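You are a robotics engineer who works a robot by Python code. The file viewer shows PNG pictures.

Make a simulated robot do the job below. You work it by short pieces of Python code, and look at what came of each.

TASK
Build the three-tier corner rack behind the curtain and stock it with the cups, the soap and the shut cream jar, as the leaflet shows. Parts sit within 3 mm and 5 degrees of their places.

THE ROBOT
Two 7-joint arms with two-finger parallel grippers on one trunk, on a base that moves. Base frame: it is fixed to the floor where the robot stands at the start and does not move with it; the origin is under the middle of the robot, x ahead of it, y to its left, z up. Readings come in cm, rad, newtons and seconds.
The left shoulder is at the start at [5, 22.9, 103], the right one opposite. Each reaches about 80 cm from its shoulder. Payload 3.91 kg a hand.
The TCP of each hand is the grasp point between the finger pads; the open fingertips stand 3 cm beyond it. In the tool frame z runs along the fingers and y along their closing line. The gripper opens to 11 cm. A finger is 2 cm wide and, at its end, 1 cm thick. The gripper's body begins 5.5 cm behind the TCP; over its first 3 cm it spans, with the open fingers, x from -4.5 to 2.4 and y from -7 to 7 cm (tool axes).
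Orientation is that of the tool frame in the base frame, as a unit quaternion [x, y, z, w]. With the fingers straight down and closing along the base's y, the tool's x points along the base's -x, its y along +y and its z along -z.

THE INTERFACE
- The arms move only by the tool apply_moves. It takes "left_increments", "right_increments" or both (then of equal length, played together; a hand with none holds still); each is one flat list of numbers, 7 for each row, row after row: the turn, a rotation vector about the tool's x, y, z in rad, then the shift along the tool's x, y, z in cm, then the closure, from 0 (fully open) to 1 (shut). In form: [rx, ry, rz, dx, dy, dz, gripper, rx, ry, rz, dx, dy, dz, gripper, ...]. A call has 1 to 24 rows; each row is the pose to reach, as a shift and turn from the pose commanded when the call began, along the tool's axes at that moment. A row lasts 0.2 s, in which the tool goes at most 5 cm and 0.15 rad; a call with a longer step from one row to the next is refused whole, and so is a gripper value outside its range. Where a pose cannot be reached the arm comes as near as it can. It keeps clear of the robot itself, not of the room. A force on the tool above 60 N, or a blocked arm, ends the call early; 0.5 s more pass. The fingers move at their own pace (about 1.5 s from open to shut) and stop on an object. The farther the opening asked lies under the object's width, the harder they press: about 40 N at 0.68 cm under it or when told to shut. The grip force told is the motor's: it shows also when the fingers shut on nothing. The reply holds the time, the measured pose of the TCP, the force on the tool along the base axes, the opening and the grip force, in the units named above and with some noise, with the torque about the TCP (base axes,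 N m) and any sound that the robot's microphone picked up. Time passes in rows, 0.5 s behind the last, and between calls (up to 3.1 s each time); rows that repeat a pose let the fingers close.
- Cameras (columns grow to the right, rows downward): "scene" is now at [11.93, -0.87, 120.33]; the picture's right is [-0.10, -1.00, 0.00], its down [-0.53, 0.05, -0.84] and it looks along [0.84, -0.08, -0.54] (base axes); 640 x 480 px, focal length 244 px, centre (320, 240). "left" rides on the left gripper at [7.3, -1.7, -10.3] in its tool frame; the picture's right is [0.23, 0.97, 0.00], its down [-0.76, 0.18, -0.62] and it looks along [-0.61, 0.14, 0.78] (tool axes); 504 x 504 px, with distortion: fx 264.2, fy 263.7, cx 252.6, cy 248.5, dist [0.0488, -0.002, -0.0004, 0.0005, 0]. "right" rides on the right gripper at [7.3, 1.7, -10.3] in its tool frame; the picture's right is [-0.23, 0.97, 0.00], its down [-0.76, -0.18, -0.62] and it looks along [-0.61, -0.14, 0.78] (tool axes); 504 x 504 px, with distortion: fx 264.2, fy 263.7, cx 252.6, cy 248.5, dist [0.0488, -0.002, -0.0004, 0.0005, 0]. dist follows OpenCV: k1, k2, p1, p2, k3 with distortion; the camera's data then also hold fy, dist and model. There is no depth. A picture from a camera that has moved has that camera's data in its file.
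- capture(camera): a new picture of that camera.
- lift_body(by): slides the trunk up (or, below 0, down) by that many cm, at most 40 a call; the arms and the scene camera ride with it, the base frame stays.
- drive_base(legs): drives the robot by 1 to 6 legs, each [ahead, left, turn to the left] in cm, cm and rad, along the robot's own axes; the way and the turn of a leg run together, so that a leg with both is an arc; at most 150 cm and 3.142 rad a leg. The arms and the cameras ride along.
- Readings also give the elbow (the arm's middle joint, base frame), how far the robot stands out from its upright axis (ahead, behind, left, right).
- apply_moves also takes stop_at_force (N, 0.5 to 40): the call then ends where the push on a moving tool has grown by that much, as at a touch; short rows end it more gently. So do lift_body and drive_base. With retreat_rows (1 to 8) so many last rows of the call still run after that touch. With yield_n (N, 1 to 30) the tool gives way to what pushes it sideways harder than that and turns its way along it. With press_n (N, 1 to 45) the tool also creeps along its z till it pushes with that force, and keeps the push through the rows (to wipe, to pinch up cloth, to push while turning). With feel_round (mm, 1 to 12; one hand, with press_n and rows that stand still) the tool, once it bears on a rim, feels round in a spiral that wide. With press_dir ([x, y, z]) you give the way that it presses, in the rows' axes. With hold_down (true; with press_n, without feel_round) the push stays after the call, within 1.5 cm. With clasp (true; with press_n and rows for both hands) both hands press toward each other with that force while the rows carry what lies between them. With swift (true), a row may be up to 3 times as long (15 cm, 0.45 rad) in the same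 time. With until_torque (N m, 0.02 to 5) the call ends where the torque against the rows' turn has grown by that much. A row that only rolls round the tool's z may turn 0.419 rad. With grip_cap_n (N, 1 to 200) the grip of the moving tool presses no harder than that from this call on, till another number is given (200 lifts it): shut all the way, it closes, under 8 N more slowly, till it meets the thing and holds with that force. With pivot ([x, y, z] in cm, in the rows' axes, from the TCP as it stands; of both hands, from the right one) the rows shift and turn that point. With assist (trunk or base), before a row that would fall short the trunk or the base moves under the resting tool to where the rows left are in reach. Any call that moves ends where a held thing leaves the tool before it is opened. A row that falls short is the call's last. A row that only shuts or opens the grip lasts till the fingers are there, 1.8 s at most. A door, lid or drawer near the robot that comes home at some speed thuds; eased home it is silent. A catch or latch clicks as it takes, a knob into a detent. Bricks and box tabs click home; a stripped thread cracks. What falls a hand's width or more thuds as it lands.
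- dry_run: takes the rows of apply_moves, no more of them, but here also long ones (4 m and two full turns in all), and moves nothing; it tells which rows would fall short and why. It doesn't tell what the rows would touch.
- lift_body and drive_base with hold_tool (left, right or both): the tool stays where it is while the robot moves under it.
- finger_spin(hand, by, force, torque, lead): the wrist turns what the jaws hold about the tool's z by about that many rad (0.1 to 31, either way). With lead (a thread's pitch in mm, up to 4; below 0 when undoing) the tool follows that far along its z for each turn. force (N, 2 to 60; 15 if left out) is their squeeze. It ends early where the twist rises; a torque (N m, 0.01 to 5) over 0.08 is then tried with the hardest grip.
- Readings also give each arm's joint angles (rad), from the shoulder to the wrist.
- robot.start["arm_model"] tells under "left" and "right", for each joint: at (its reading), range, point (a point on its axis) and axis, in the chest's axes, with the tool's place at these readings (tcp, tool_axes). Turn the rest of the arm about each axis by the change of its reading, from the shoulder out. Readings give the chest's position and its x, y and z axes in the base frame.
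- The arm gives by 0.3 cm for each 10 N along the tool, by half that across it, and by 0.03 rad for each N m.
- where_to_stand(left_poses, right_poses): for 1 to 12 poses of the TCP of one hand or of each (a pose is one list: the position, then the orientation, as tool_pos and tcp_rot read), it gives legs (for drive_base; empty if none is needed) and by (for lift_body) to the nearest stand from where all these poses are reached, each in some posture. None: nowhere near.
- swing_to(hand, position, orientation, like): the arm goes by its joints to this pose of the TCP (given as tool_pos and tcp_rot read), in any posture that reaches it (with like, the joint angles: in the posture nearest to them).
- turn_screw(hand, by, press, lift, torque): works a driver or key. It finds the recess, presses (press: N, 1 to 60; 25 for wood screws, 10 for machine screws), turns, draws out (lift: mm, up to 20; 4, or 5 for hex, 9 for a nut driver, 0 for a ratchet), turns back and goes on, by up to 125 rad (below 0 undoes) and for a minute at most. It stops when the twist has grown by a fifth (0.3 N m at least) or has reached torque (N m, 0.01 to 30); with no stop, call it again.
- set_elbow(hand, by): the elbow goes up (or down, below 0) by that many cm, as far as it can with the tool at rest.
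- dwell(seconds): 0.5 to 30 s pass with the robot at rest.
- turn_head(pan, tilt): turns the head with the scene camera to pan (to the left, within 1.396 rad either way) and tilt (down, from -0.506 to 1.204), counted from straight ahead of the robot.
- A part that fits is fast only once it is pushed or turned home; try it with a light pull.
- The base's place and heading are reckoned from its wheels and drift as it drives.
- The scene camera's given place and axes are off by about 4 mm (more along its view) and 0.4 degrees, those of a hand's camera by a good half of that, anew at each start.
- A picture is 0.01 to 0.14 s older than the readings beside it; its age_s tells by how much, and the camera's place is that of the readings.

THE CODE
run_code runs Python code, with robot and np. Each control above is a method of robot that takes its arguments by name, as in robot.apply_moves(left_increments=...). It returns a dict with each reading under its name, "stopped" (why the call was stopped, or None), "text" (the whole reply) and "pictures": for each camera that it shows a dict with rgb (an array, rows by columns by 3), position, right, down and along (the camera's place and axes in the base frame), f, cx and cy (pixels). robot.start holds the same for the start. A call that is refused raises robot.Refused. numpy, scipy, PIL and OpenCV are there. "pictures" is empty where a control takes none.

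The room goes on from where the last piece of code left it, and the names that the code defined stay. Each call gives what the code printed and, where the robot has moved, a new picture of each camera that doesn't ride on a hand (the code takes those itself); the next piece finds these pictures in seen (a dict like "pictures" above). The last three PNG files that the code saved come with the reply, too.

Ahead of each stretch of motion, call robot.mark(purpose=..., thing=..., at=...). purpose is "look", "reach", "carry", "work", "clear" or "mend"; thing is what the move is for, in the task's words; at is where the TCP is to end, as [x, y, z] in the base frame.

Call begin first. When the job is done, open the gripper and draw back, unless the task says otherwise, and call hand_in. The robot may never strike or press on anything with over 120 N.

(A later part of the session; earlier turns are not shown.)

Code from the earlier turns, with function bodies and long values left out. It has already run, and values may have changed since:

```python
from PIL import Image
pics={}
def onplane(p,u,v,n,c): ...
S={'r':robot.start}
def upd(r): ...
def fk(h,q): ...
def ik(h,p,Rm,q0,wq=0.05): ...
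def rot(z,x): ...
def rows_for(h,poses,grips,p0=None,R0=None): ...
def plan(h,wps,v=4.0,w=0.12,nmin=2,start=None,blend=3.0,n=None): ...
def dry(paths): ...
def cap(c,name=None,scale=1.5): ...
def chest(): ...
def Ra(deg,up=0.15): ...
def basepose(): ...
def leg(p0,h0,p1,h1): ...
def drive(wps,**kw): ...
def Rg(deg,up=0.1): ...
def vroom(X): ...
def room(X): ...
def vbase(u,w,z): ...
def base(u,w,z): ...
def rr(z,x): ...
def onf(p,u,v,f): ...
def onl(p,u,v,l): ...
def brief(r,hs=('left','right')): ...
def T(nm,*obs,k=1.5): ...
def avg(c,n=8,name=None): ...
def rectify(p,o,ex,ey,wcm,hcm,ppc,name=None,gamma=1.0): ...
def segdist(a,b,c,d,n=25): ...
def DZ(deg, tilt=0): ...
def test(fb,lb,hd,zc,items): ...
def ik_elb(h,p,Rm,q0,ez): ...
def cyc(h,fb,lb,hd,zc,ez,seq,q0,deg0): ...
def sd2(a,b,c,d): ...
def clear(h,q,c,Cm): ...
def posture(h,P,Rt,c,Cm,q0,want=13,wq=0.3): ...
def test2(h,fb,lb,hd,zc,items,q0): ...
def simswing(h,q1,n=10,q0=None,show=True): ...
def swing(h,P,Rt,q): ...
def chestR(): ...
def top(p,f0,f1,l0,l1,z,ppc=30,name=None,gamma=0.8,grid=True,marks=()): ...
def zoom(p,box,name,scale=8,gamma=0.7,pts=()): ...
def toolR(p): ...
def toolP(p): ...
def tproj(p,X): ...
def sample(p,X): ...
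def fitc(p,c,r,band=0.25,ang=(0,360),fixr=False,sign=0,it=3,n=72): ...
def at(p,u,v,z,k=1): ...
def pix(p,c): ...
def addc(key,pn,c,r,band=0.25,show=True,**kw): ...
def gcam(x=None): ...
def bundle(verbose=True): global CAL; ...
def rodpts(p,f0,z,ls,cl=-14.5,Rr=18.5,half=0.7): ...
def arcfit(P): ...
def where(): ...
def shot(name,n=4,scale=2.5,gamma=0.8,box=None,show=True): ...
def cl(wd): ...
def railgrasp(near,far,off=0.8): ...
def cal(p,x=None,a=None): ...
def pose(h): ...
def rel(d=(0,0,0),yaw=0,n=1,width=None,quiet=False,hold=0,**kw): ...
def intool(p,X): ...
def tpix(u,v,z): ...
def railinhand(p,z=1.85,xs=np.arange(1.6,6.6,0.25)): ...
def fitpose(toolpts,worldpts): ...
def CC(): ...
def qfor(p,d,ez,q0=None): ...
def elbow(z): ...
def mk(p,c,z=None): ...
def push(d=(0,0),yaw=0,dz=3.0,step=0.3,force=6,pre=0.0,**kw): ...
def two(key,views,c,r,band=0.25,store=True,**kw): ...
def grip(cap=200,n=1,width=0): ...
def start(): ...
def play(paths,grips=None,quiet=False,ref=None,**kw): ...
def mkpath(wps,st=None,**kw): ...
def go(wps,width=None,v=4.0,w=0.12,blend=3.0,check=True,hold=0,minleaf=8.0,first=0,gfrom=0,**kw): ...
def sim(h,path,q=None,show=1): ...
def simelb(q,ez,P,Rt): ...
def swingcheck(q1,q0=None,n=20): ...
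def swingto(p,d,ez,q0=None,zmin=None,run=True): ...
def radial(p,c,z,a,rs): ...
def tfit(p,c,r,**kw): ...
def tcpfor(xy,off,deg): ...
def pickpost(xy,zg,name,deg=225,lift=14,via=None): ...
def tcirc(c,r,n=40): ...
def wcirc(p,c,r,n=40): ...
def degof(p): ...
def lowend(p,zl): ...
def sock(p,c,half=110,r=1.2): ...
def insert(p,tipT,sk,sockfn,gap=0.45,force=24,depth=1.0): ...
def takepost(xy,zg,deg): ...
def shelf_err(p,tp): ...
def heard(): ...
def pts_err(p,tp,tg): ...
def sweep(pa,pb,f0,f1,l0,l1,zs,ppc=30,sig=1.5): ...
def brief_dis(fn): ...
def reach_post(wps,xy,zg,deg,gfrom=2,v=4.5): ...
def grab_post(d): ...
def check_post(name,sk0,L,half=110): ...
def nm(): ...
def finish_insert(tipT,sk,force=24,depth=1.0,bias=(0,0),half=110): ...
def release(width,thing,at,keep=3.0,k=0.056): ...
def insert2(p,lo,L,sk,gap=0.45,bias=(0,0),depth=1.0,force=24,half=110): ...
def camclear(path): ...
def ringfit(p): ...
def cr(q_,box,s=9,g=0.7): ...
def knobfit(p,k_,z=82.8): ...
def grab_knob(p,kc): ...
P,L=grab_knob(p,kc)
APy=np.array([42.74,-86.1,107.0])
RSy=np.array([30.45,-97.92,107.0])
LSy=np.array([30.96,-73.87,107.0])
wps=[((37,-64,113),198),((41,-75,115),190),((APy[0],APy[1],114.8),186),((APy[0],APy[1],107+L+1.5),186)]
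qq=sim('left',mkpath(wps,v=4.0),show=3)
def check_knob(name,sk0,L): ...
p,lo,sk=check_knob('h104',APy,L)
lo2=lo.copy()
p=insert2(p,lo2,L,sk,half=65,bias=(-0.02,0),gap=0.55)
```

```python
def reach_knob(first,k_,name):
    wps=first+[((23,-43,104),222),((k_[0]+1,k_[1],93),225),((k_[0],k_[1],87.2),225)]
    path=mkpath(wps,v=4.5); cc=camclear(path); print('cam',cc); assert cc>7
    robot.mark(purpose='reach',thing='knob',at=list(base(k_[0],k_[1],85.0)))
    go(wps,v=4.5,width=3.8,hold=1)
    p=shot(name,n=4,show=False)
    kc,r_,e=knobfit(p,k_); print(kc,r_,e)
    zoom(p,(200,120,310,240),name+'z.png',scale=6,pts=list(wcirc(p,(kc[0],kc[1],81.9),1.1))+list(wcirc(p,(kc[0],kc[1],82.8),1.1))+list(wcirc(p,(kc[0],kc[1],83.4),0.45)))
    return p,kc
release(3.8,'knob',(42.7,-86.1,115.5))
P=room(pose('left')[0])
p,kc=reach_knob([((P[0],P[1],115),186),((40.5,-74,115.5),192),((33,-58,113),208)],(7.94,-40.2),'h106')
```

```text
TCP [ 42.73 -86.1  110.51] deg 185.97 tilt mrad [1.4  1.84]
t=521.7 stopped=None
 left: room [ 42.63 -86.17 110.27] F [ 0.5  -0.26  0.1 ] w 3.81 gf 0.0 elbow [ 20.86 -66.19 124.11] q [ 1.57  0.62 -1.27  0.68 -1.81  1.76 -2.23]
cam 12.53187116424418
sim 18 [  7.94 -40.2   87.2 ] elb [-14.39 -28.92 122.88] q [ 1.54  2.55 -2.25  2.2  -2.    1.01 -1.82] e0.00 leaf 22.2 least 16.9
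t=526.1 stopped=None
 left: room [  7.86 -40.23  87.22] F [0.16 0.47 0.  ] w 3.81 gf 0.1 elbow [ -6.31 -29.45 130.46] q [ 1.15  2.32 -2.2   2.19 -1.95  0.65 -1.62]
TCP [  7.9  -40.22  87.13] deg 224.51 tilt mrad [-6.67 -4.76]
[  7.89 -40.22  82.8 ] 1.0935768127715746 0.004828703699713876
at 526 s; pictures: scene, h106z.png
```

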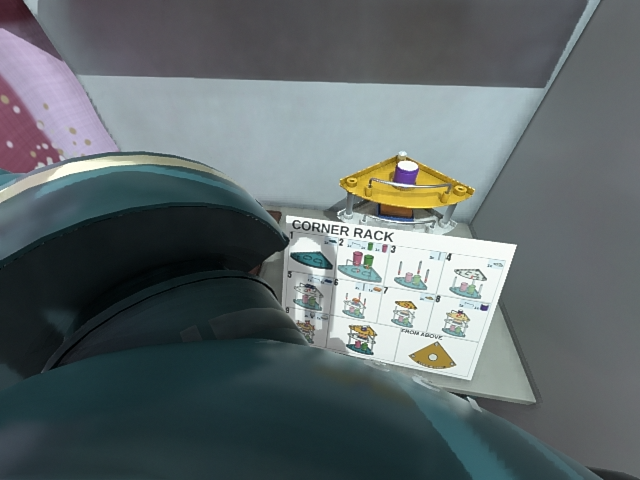

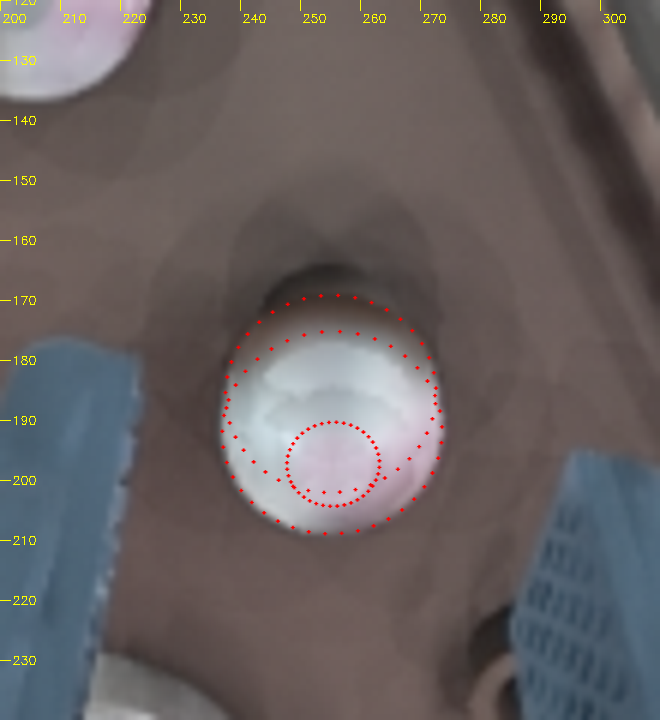

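```python
def carry_knob(P,L,tgt,tail):
    robot.mark(purpose='carry',thing='knob',at=list(base(tgt[0],tgt[1],106+L)))
    go([((P[0],P[1],89),225),((21,-42,97),225),((32,-54,103),225)],v=4.2)
    q1=S['r']['left_joint angles'][0]
    if q1<0.95:
        elbow(125.5); S['cmd']=None
    wps=tail+[((tgt[0],tgt[1],107+L+1.5),225)]
    qq=sim('left',mkpath(wps,v=4.0),show=4)
    assert 1.2<qq[0]<2.1
    go(wps,v=4.0,hold=1)
P,L=grab_knob(p,kc)
carry_knob(P,L,RSy,[((33,-62,110),225),((33,-70,117),225),((RSy[0]+0.3,RSy[1]+2,117),225)])
p,lo,sk=check_knob('h107',RSy,L)
```

```text
TCP [  7.9  -40.21  85.13] deg 224.58 tilt mrad [-1.95 -4.43]
t=527.7 stopped=None
 left: room [  7.8  -40.16  85.18] F [1.24 0.39 0.6 ] w 1.97 gf 40.4 elbow [ -5.01 -29.47 129.23] q [ 1.2   2.27 -2.28  2.15 -2.01  0.62 -1.57]
held at [  7.92 -40.16  85.18]
sim 9 [ 32. -54. 103.] elb [  9.08 -34.85 125.48] q [ 1.19  1.77 -1.3   1.76 -1.52  1.45 -1.59] e0.00 leaf 20.6 least 18.9
t=530.2 stopped=None
 left: room [ 31.7  -54.18 103.41] F [-0.38  0.19 -0.3 ] w 1.97 gf 40.5 elbow [  8.91 -34.8  126.14] q [ 1.08  1.78 -1.21  1.78 -1.5   1.44 -1.57]
TCP [ 31.84 -54.23 103.33] deg 225.12 tilt mrad [3.44 3.47]
sim 0 [ 32.19 -55.49 104.3 ] elb [  9.85 -35.48 125.56] q [ 1.1   1.74 -1.17  1.76 -1.51  1.49 -1.56] e0.00 leaf 20.9 least 20.9
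sim 4 [ 33.   -67.41 114.73] elb [ 17.42 -44.26 122.51] q [ 1.36  1.34 -0.98  1.64 -1.59  1.96 -1.31] e0.00 leaf 20.2 least 20.2
sim 8 [ 31.92 -82.39 117.  ] elb [ 21.37 -57.05 123.71] q [ 1.55  0.91 -1.12  1.41 -1.66  2.   -1.11] e0.00 leaf 15.9 least 15.9
sim 12 [ 30.59 -96.99 114.98] elb [ 19.42 -70.62 124.81] q [ 1.6   0.47 -1.21  0.96 -1.77  1.89 -1.12] e0.00 leaf 16.5 least 15.9
sim 13 [ 30.45 -97.92 113.23] elb [ 19.2  -71.25 124.06] q [ 1.57  0.44 -1.22  0.95 -1.78  1.86 -1.12] e0.00 leaf 15.9 least 15.9
sim 13 [ 30.45 -97.92 113.23] elb [ 19.2  -71.25 124.06] q [ 1.57  0.44 -1.22  0.95 -1.78  1.86 -1.12] e0.00 leaf 15.9 least 15.9
t=533.5 stopped=None
 left: room [ 30.08 -97.98 112.92] F [-0.59  0.55 -0.2 ] w 1.97 gf 39.8 elbow [ 19.34 -70.5  126.18] q [ 1.66  0.47 -1.44  0.97 -1.61  1.76 -1.09]
TCP [ 30.12 -98.02 112.84] deg 225.06 tilt mrad [4.81 4.28]
knob [-0.05  0.02  2.38] 0.009 sock [ 30.41 -97.9  107.  ] 0.005 tip [ 30.16 -97.95 108.11]
at 534 s; pictures: scene, h107z.png
```

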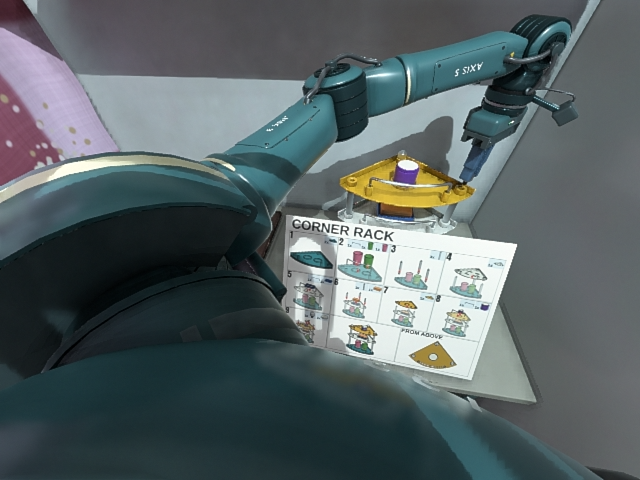

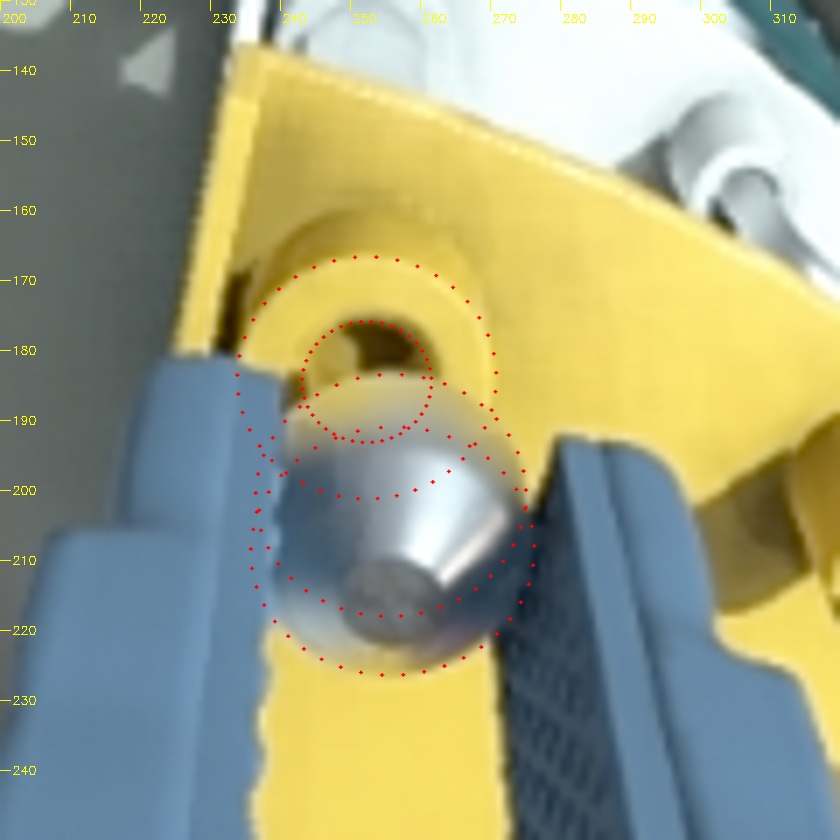

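```python
robot.mark(purpose='work',thing='knob',at=list(base(RSy[0],RSy[1],106+L)))
lo2=lo.copy(); lo2[0]+=0.03
p=insert2(p,lo2,L,sk,half=65,gap=0.55)
zoom(p,(180,130,340,270),'z108.png',scale=6)
```

```text
TCP [ 30.42 -97.87 112.32] deg 225.01 tilt mrad [4.28 3.31]
mouth [ 30.46 -97.78 107.  ] e 0.005 left [-0.01  0.03 -0.59]
t=537.2 stopped=None
 left: room [ 30.44 -97.96 110.69] F [ 0.55  0.91 21.8 ] w 1.97 gf 40.3 elbow [ 19.68 -70.34 125.14] q [ 1.62  0.48 -1.45  0.97 -1.62  1.72 -1.09]
  >> heard: snap
TCP [ 30.42 -97.99 110.66] deg 225.05 tilt mrad [ 9.28 -2.28]
torque [ 0.16  0.07 -0.01]
HEARD: ['heard: snap']
tip depth 1.06
at 537 s; pictures: scene, z108.png
```

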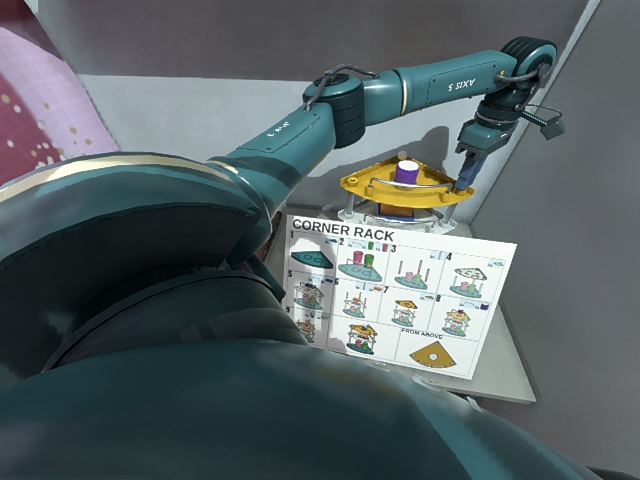

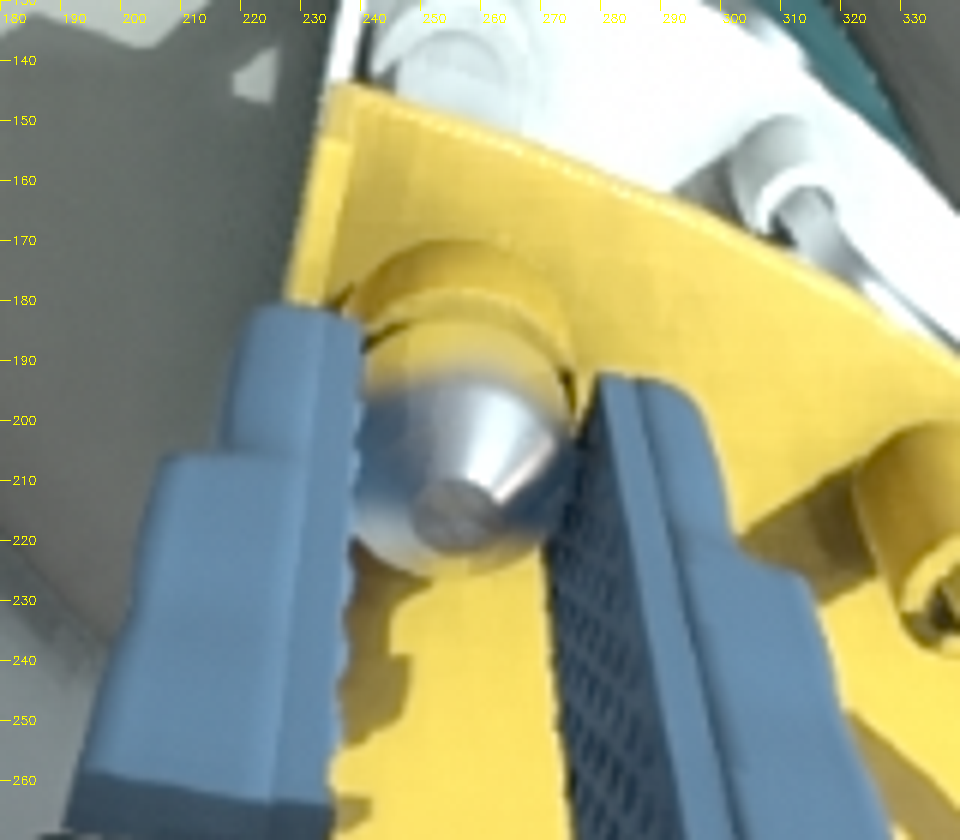

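```python
print(fitc(cal(pics['h106']),(7.82,-45.2,82.5),1.1,band=0.3))
release(3.8,'knob',(30.4,-97.9,116.5))
P=room(pose('left')[0])
p,kc=reach_knob([((P[0],P[1],116.5),225),((32,-74,116.5),225),((31.5,-58,113),225)],(7.82,-45.2),'h109')
```

```text
(array([  7.85, -45.21,  82.5 ]), np.float64(1.122817943708543), 0.009659498836997918)
TCP [ 30.49 -98.04 110.65] deg 225.10 tilt mrad [4.97 0.79]
t=538.3 stopped=None
 left: room [ 30.49 -97.87 110.46] F [ 0.78 -1.12 -0.2 ] w 3.78 gf 0.1 elbow [ 19.68 -70.11 124.87] q [ 1.62  0.48 -1.45  0.98 -1.62  1.72 -1.1 ]
cam 11.844301095669747
sim 20 [  7.82 -45.2   87.2 ] elb [-14.44 -29.22 118.58] q [ 1.7   2.55 -2.31  2.31 -2.14  1.18 -1.67] e0.00 leaf 17.9 least 17.5
t=543.2 stopped=None
 left: room [  7.31 -45.57  87.24] F [-0.35 -0.22  0.5 ] w 3.78 gf 0.0 elbow [ -6.41 -28.81 127.07] q [ 1.32  2.3  -2.27  2.33 -2.15  0.84 -1.39]
TCP [  7.33 -45.55  87.2 ] deg 225.17 tilt mrad [1.59 3.05]
[  7.98 -45.07  82.8 ] 1.0949981863703038 0.0046205437722346265
at 543 s; pictures: scene, h109z.png
```

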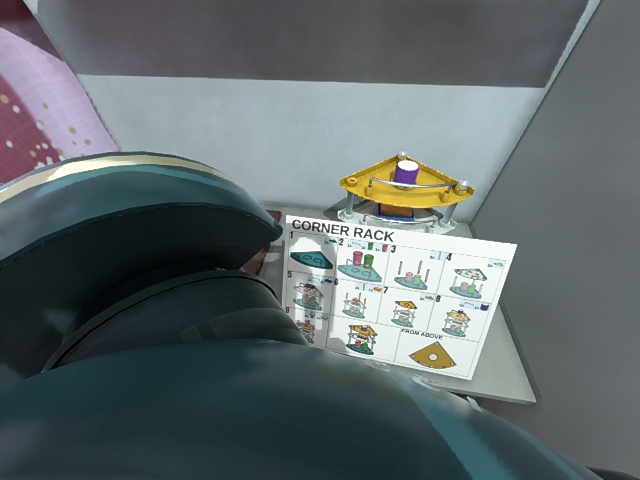

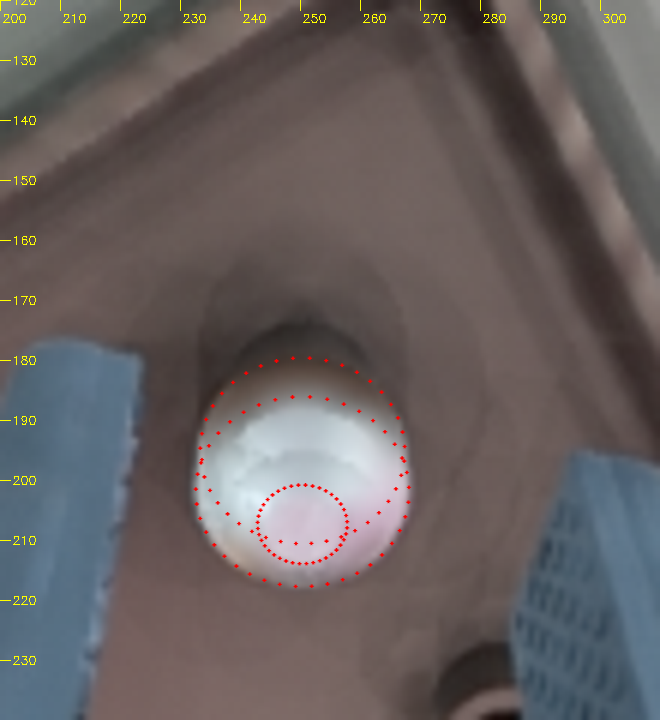

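```python
P0=room(p['P']); kc2=P0+(kc-P0)*1.25
P,L=grab_knob(p,kc2)
carry_knob(P,L,LSy,[((32,-62,110),225),((31.3,-68,115),225),((LSy[0],LSy[1],115),225)])
p,lo,sk=check_knob('h110',LSy,L)
```

```text
TCP [  8.05 -45.12  85.18] deg 225.16 tilt mrad [-0.83  2.4 ]
t=544.9 stopped=None
 left: room [  7.96 -45.09  85.23] F [ 0.15 -0.48  0.8 ] w 2.0 gf 40.0 elbow [ -4.97 -28.92 125.82] q [ 1.35  2.24 -2.33  2.26 -2.16  0.8  -1.38]
held at [  8.06 -45.11  85.18]
sim 9 [ 32. -54. 103.] elb [  9.04 -34.75 124.57] q [ 1.37  1.77 -1.45  1.76 -1.55  1.48 -1.59] e0.00 leaf 20.4 least 17.2
t=547.5 stopped=None
 left: room [ 32.09 -53.87 102.74] F [-0.83 -0.68 -0.6 ] w 2.0 gf 40.7 elbow [  9.34 -34.94 125.1 ] q [ 1.28  1.77 -1.38  1.76 -1.53  1.47 -1.59]
TCP [ 32.15 -53.83 102.71] deg 225.14 tilt mrad [-0.09  2.67]
sim 0 [ 32.   -55.4  104.23] elb [  9.7  -35.28 124.61] q [ 1.3   1.74 -1.34  1.77 -1.53  1.52 -1.56] e0.00 leaf 20.6 least 20.6
sim 4 [ 31.45 -66.75 113.84] elb [ 16.36 -42.48 123.47] q [ 1.48  1.41 -1.17  1.73 -1.53  1.89 -1.27] e0.00 leaf 21.4 least 20.6
sim 7 [ 30.96 -73.87 113.23] elb [ 19.17 -47.78 123.03] q [ 1.49  1.22 -1.19  1.67 -1.57  1.88 -1.14] e0.00 leaf 18.6 least 18.6
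sim 7 [ 30.96 -73.87 113.23] elb [ 19.17 -47.78 123.03] q [ 1.49  1.22 -1.19  1.67 -1.57  1.88 -1.14] e0.00 leaf 18.6 least 18.6
t=549.5 stopped=None
 left: room [ 31.02 -73.65 113.16] F [ 0.12 -0.38  0.4 ] w 2.0 gf 40.0 elbow [ 19.05 -47.67 123.15] q [ 1.48  1.22 -1.18  1.67 -1.57  1.88 -1.14]
TCP [ 31.05 -73.71 113.16] deg 225.12 tilt mrad [0.61 2.91]
knob [0.18 0.08 2.38] 0.011 sock [ 30.84 -73.95 107.  ] 0.005 tip [ 30.87 -73.76 108.43]
at 550 s; pictures: scene, h110z.png
```

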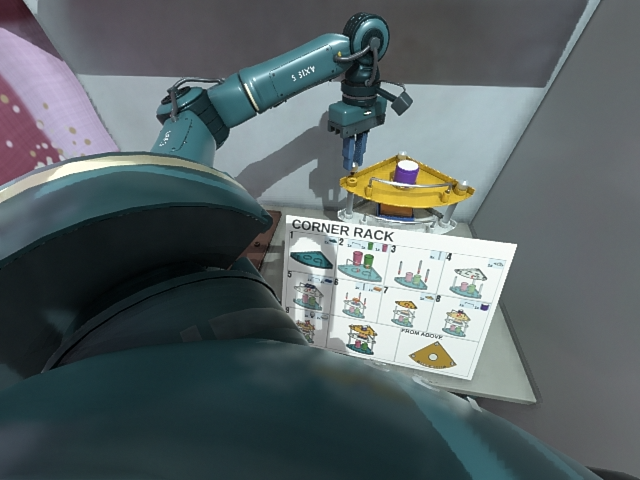

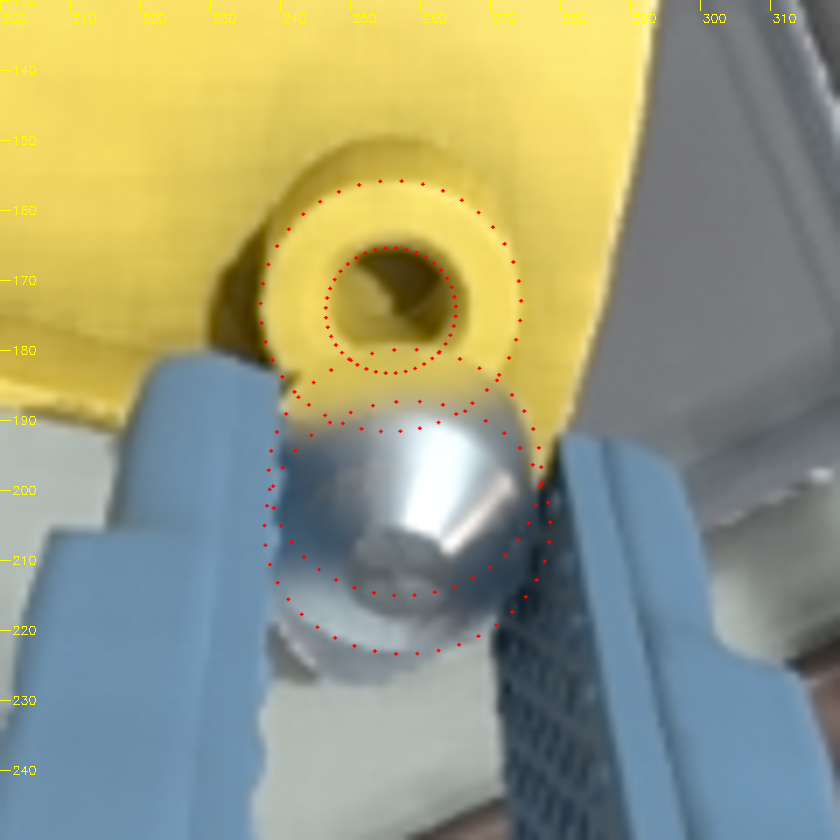

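```python
robot.mark(purpose='work',thing='knob',at=list(base(LSy[0],LSy[1],106+L)))
lo2=np.array([0.19+0.03,0.03,lo[2]])
p=insert2(p,lo2,L,sk,half=70,gap=0.55)
zoom(p,(180,130,340,270),'z111.png',scale=6)
```

```text
TCP [ 30.87 -73.66 112.17] deg 225.13 tilt mrad [0.07 1.68]
mouth [ 30.89 -73.95 107.  ] e 0.006 left [ 0.17 -0.19 -0.44]
t=553.5 stopped=stopped in row 13 (left hand): the force on the tool changed by as much as was asked; the commanded pose now lies on the row's line, as far along as the tool got
 left: room [ 31.1  -73.86 110.68] F [-3.31  3.14  5.2 ] w 2.0 gf 40.4 elbow [ 19.12 -47.59 122.23] q [ 1.43  1.23 -1.19  1.68 -1.59  1.82 -1.15]
  >> heard: snap
TCP [ 31.19 -73.77 110.67] deg 225.07 tilt mrad [0.68 1.72]
torque [-0.01 -0.01 -0.1 ]
HEARD: ['heard: snap']
tip depth 1.06
at 553 s; pictures: scene, z111.png
```

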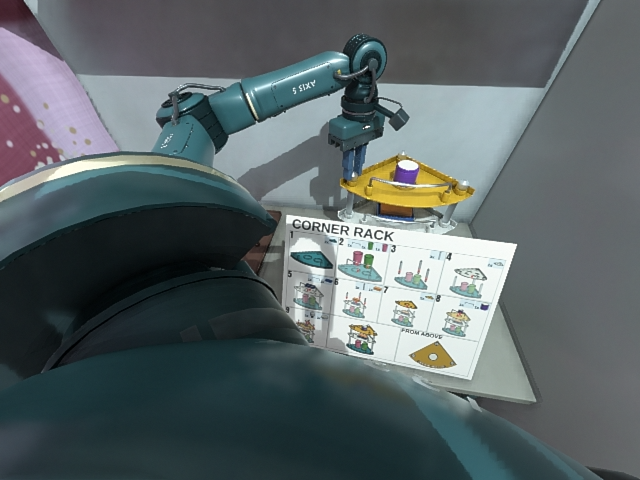

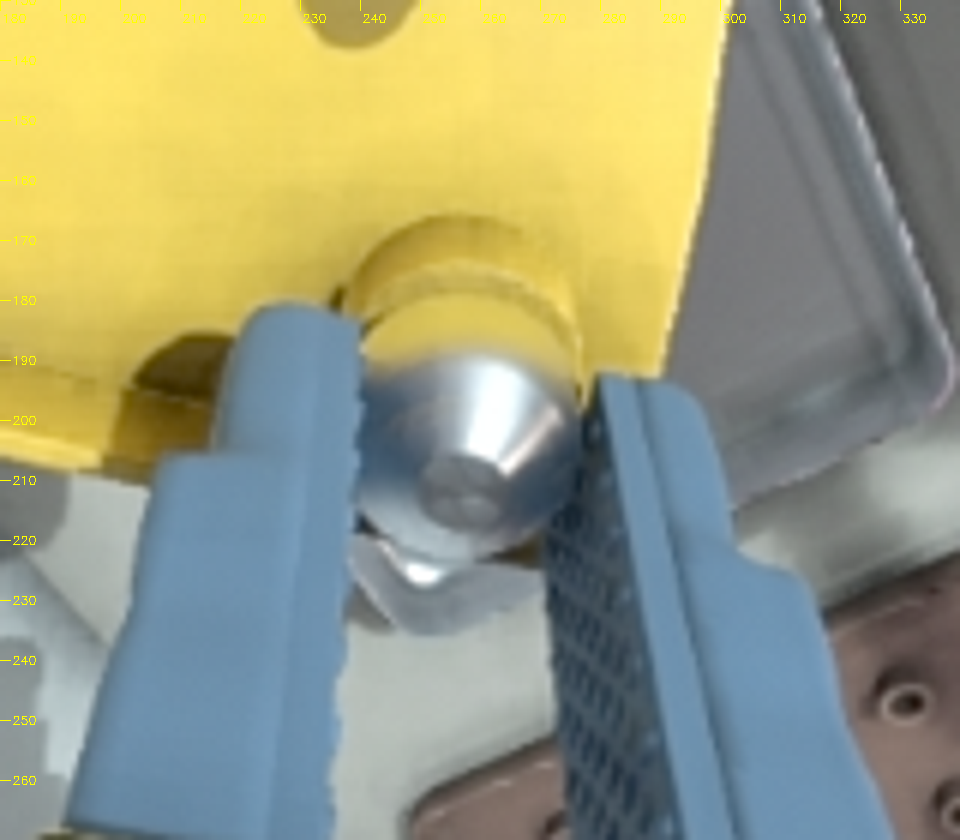

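```python
for k in ('lf1','lf2'):
    a=np.clip(np.asarray(pics[k]['rgb'],float),0,255).astype(np.uint8)
    Image.fromarray(a).resize((1260,1260),Image.LANCZOS).save(k+'.png')
```

```text
at 553 s; pictures: lf1.png, lf2.png
```

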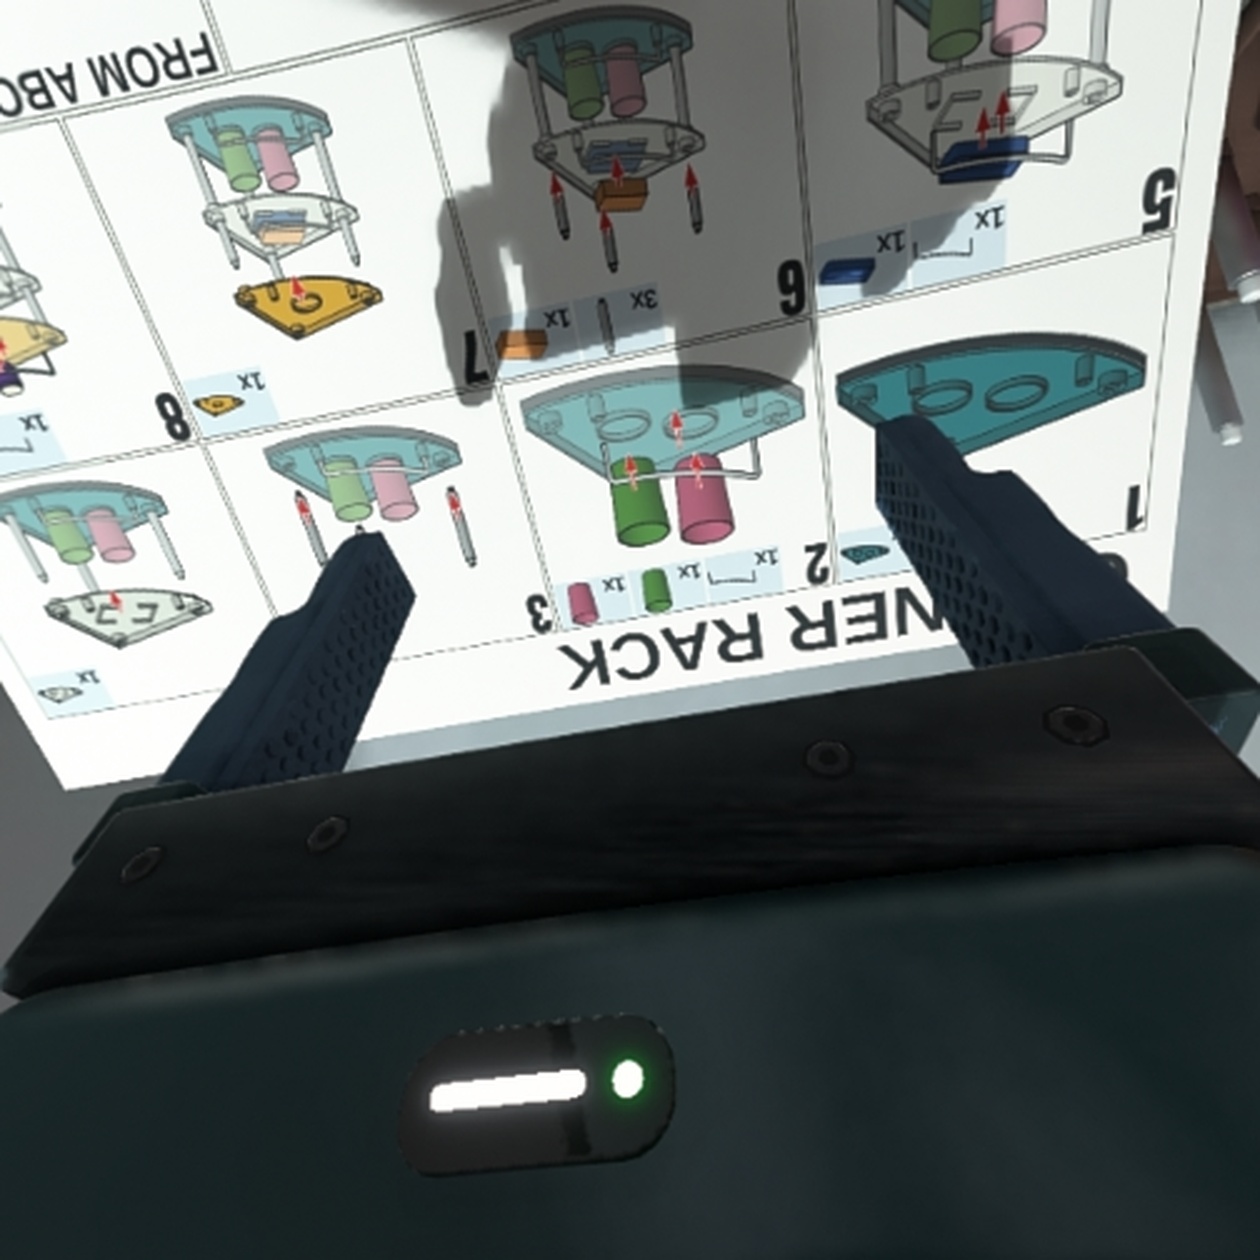

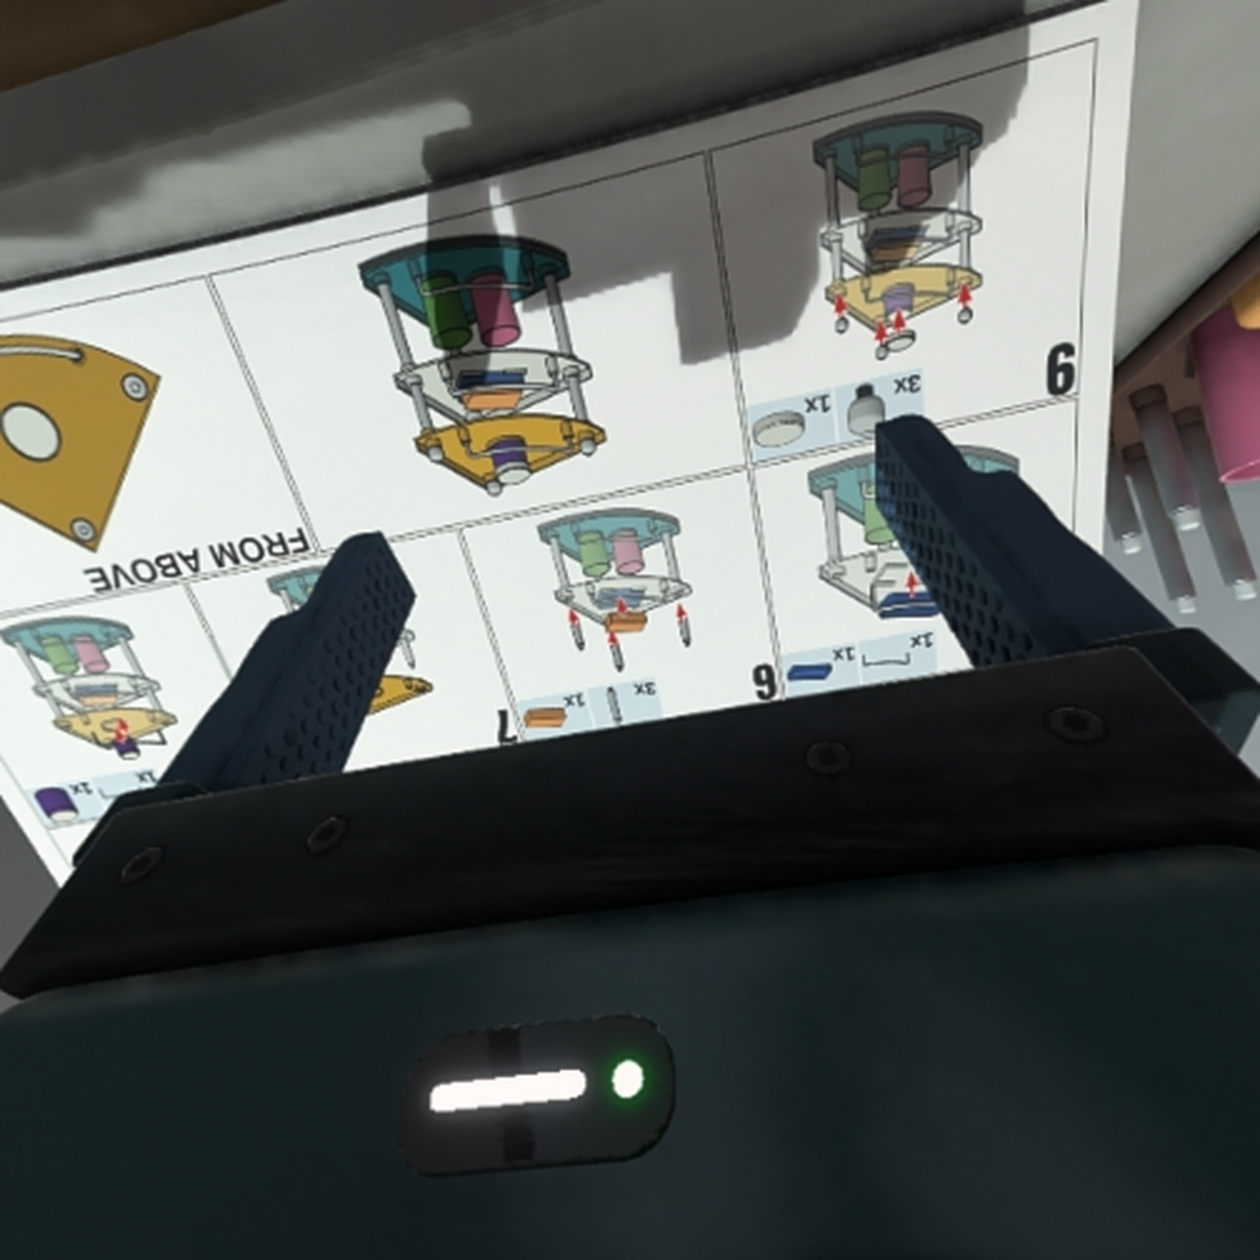

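```python
robot.mark(purpose='clear',thing='knob',at=list(base(31.1,-73.8,115)))
rel((-0.08,0.08,0.15),0,n=1,quiet=True)
grip(200,width=3.8); S['cmd']=None
P=room(pose('left')[0])
Ld=(14.55,-36.35)
wps=[((P[0],P[1],115),225),((31,-60,114),235),((25,-43,103),255),((Ld[0]+0.7,Ld[1],92),269),((Ld[0],Ld[1],86.8),269)]
path=mkpath(wps,v=4.5); cc=camclear(path); print('cam',cc); assert cc>7
robot.mark(purpose='reach',thing='jar lid',at=list(base(Ld[0],Ld[1],83.8)))
go(wps,v=4.5,width=7.0,gfrom=2,hold=1)
p=shot('h112',n=4,scale=2,box=(0,0,504,330)); c112=p
lc=fitc(p,(*Ld,81.7),2.55,band=0.35); print(lc)
print(two('lid',['h97','h112','h17'],(*Ld,81.7),2.55,band=0.3,store=False))
zoom(p,(190,110,330,250),'z112.png',scale=6,pts=list(wcirc(p,lc[0],lc[1]))+list(wcirc(p,(lc[0][0],lc[0][1],80.45),2.65)))
```

```text
TCP [ 31.17 -73.78 110.68] deg 225.12 tilt mrad [0.8  2.78]
t=554.8 stopped=None
 left: room [ 31.03 -73.85 110.71] F [-0.08  0.92  0.  ] w 3.81 gf 0.1 elbow [ 18.89 -47.36 122.36] q [ 1.43  1.23 -1.19  1.69 -1.59  1.82 -1.14]
cam 13.38043811229728
sim 14 [ 14.55 -36.35  86.8 ] elb [ -8.67 -28.55 123.24] q [ 1.53  2.36 -2.18  1.94 -1.8   0.97 -1.18] e0.00 leaf 24.2 least 18.5
t=558.2 stopped=None
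 left: room [ 14.4  -36.59  86.81] F [0.54 0.28 0.5 ] w 6.97 gf 0.0 elbow [ -7.91 -28.6  124.14] q [ 1.47  2.34 -2.17  1.95 -1.78  0.92 -1.17]
TCP [ 14.37 -36.59  86.78] deg 268.87 tilt mrad [-3.23 -1.06]
(array([ 14.57, -36.53,  81.7 ]), np.float64(2.6011737332115783), 0.009216031239087388)
lid [ 14.6  -36.3   81.43] [(2.67, 0.002), (2.65, 0.007), (2.66, 0.005)] [0.03, 0.11, 0.13]
(array([ 14.6 , -36.3 ,  81.43]), np.float64(2.66))
at 558 s; pictures: scene, h112.png, z112.png
```

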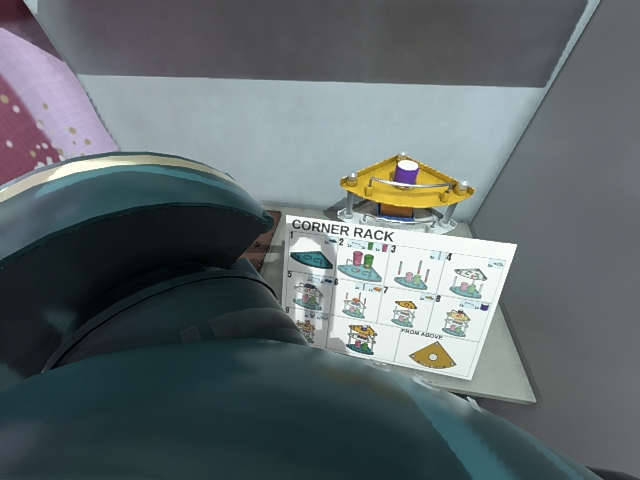

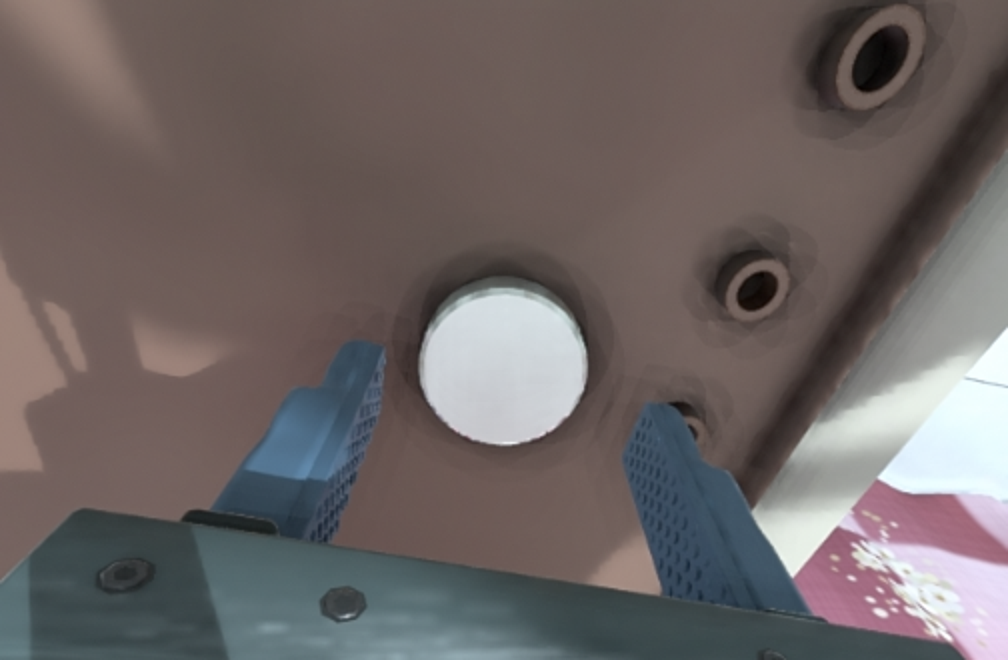

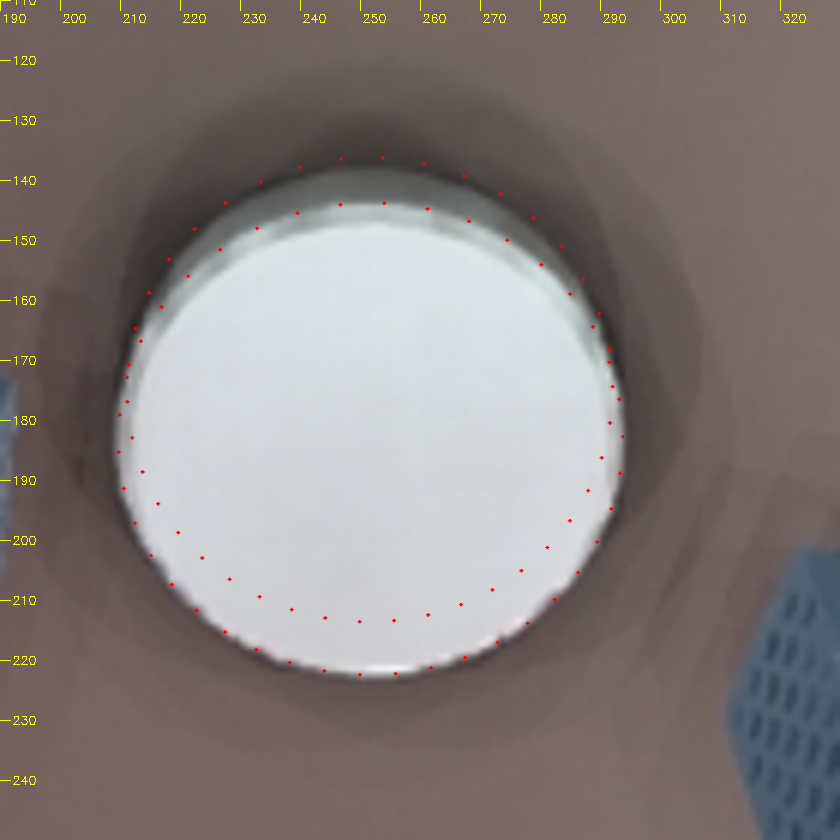

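```python
push((0.16,0.14),0,dz=86.78-83.72,step=0.4,force=3,pre=1.8)
grip(30); where()
p=shot('h113',n=4,show=False); c113=p
lc=fitc(p,(14.58,-36.4,81.45),2.65,band=0.25,ang=(20,160)); print(lc)
lc2=fitc(p,(14.58,-36.4,81.45),2.65,band=0.2); print(lc2)
lb=fitc(p,(14.58,-36.4,80.45),2.65,band=0.2,ang=(215,325),fixr=True); print(lb)
print(intool(p,lc[0]),intool(p,lc2[0]),intool(p,lb[0]))
zoom(p,(180,120,340,280),'z113.png',scale=6,pts=list(wcirc(p,lc2[0],lc2[1]))+list(wcirc(p,lb[0],2.65)))
```

```text
t=560.1 stopped=None
 left: room [ 14.65 -36.34  83.75] F [ 0.32 -0.    0.7 ] w 6.97 gf 0.0 elbow [ -5.8  -28.72 122.98] q [ 1.52  2.28 -2.29  1.87 -1.8   0.84 -1.15]
TCP [ 14.6  -36.29  83.73] deg 268.97 tilt mrad [-3.12 -0.92]
torque [ 0.01  0.01 -0.02]
t=561.3 stopped=None
 left: room [ 14.5  -36.4   83.83] F [-0.34 -1.58  0.1 ] w 5.11 gf 27.7 elbow [ -5.8  -28.72 122.98] q [ 1.51  2.28 -2.29  1.87 -1.8   0.84 -1.15]
TCP [ 14.52 -36.32  83.77] deg 268.80 tilt mrad [-2.37 -0.29]
(array([ 14.51, -36.32,  81.45]), np.float64(2.6763370762630303), 0.008118331016431453)
(array([ 14.51, -36.3 ,  81.45]), np.float64(2.6613686838061645), 0.005125795262345589)
(array([ 14.52, -36.33,  80.45]), 2.65, 0.004183546778317677)
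[-0.    0.01  2.32] [-0.02  0.01  2.32] [ 0.   -0.    3.32]
at 561 s; pictures: scene, z113.png
```

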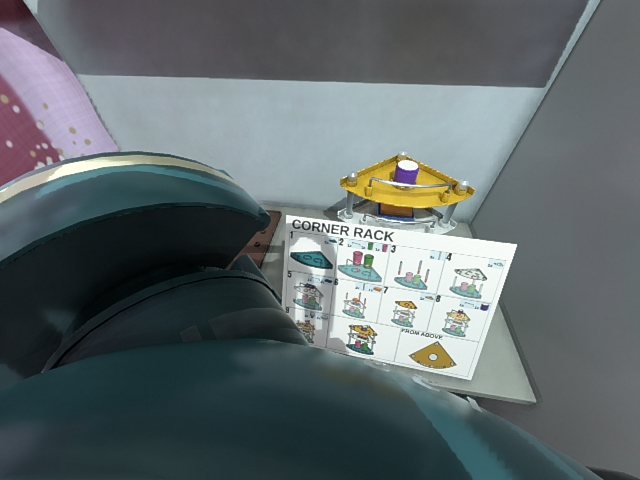

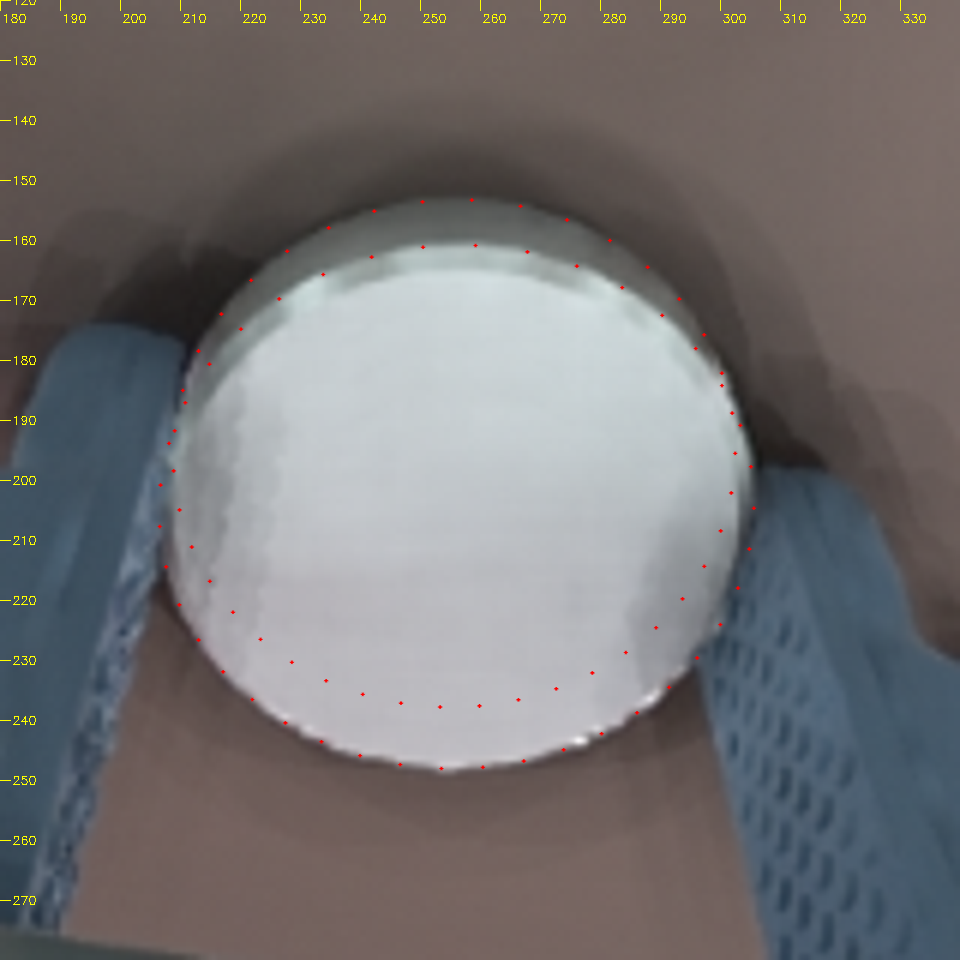

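```python
robot.mark(purpose='carry',thing='jar lid',at=list(base(32.8,-85.85,112.9)))
S['cmd']=None
wps=[((14.5,-36.35,89),269),((22,-41,98),269),((31.5,-54,107),269),((32.8,-66,116),269),((32.8,-80,117),269),((32.8,-85.85,116.2),269)]
path=mkpath(wps,v=4.0); print('cam',camclear(path)); qq=sim('left',path,show=3)
assert 1.2<qq[0]<2.2
go(wps,v=4.0,hold=1)
def jarfit(p):
    c=np.array([32.8,-85.85,110.5])
    for b in (0.35,0.12): c,r_,e=fitc(p,c,2.16,band=b,ang=(215,325),fixr=True)
    return c,e
p=shot('h114',n=6,scale=2,box=(0,0,504,330)); c114=p
jc,e=jarfit(p); lb=room(p['P']+p['R'].apply([0,0,3.32])); print(jc,e,lb)
zoom(p,(190,100,330,240),'z114.png',scale=6,pts=list(wcirc(p,jc,2.16))+list(wcirc(p,(jc[0],jc[1],109.4),2.53))+list(tcirc((0,0,3.32),2.65)))
```

```text
cam 13.168656358474802
sim 0 [ 14.52 -36.33  85.75] elb [ -7.13 -28.63 124.12] q [ 1.48  2.31 -2.21  1.92 -1.78  0.88 -1.16] e0.00 leaf 24.3 least 24.3
sim 3 [ 19.64 -39.53  95.16] elb [ -5.84 -28.86 126.05] q [ 1.41  2.29 -1.84  1.99 -1.63  1.17 -1.12] e0.00 leaf 21.8 least 21.8
sim 6 [ 26.07 -46.57 101.86] elb [  1.09 -30.46 125.39] q [ 1.42  2.06 -1.57  1.93 -1.55  1.42 -0.95] e0.00 leaf 20.8 least 20.8
sim 9 [ 31.52 -55.09 107.83] elb [  9.36 -34.94 124.16] q [ 1.48  1.75 -1.39  1.78 -1.54  1.66 -0.78] e0.00 leaf 22.6 least 20.8
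sim 12 [ 32.63 -64.56 114.84] elb [ 15.78 -41.59 124.21] q [ 1.6   1.45 -1.27  1.68 -1.53  1.89 -0.58] e0.00 leaf 22.7 least 20.8
sim 15 [ 32.8  -76.02 116.72] elb [ 20.23 -50.82 125.16] q [ 1.64  1.12 -1.28  1.52 -1.56  1.93 -0.41] e0.00 leaf 18.7 least 18.7
sim 18 [ 32.8  -85.85 116.2 ] elb [ 21.45 -59.64 125.8 ] q [ 1.65  0.83 -1.31  1.29 -1.61  1.89 -0.36] e0.00 leaf 17.5 least 17.5
sim 18 [ 32.8  -85.85 116.2 ] elb [ 21.45 -59.64 125.8 ] q [ 1.65  0.83 -1.31  1.29 -1.61  1.89 -0.36] e0.00 leaf 17.5 least 17.5
t=565.6 stopped=None
 left: room [ 33.2  -85.84 116.39] F [-0.06 -0.13  0.4 ] w 5.11 gf 27.8 elbow [ 21.21 -59.78 127.05] q [ 1.71  0.83 -1.4   1.26 -1.56  1.86 -0.37]
TCP [ 33.19 -85.8  116.29] deg 268.95 tilt mrad [-2.18 -3.17]
[ 32.8  -85.96 110.5 ] 0.006145911591075252 [ 33.18 -85.81 112.97]
at 566 s; pictures: scene, h114.png, z114.png
```

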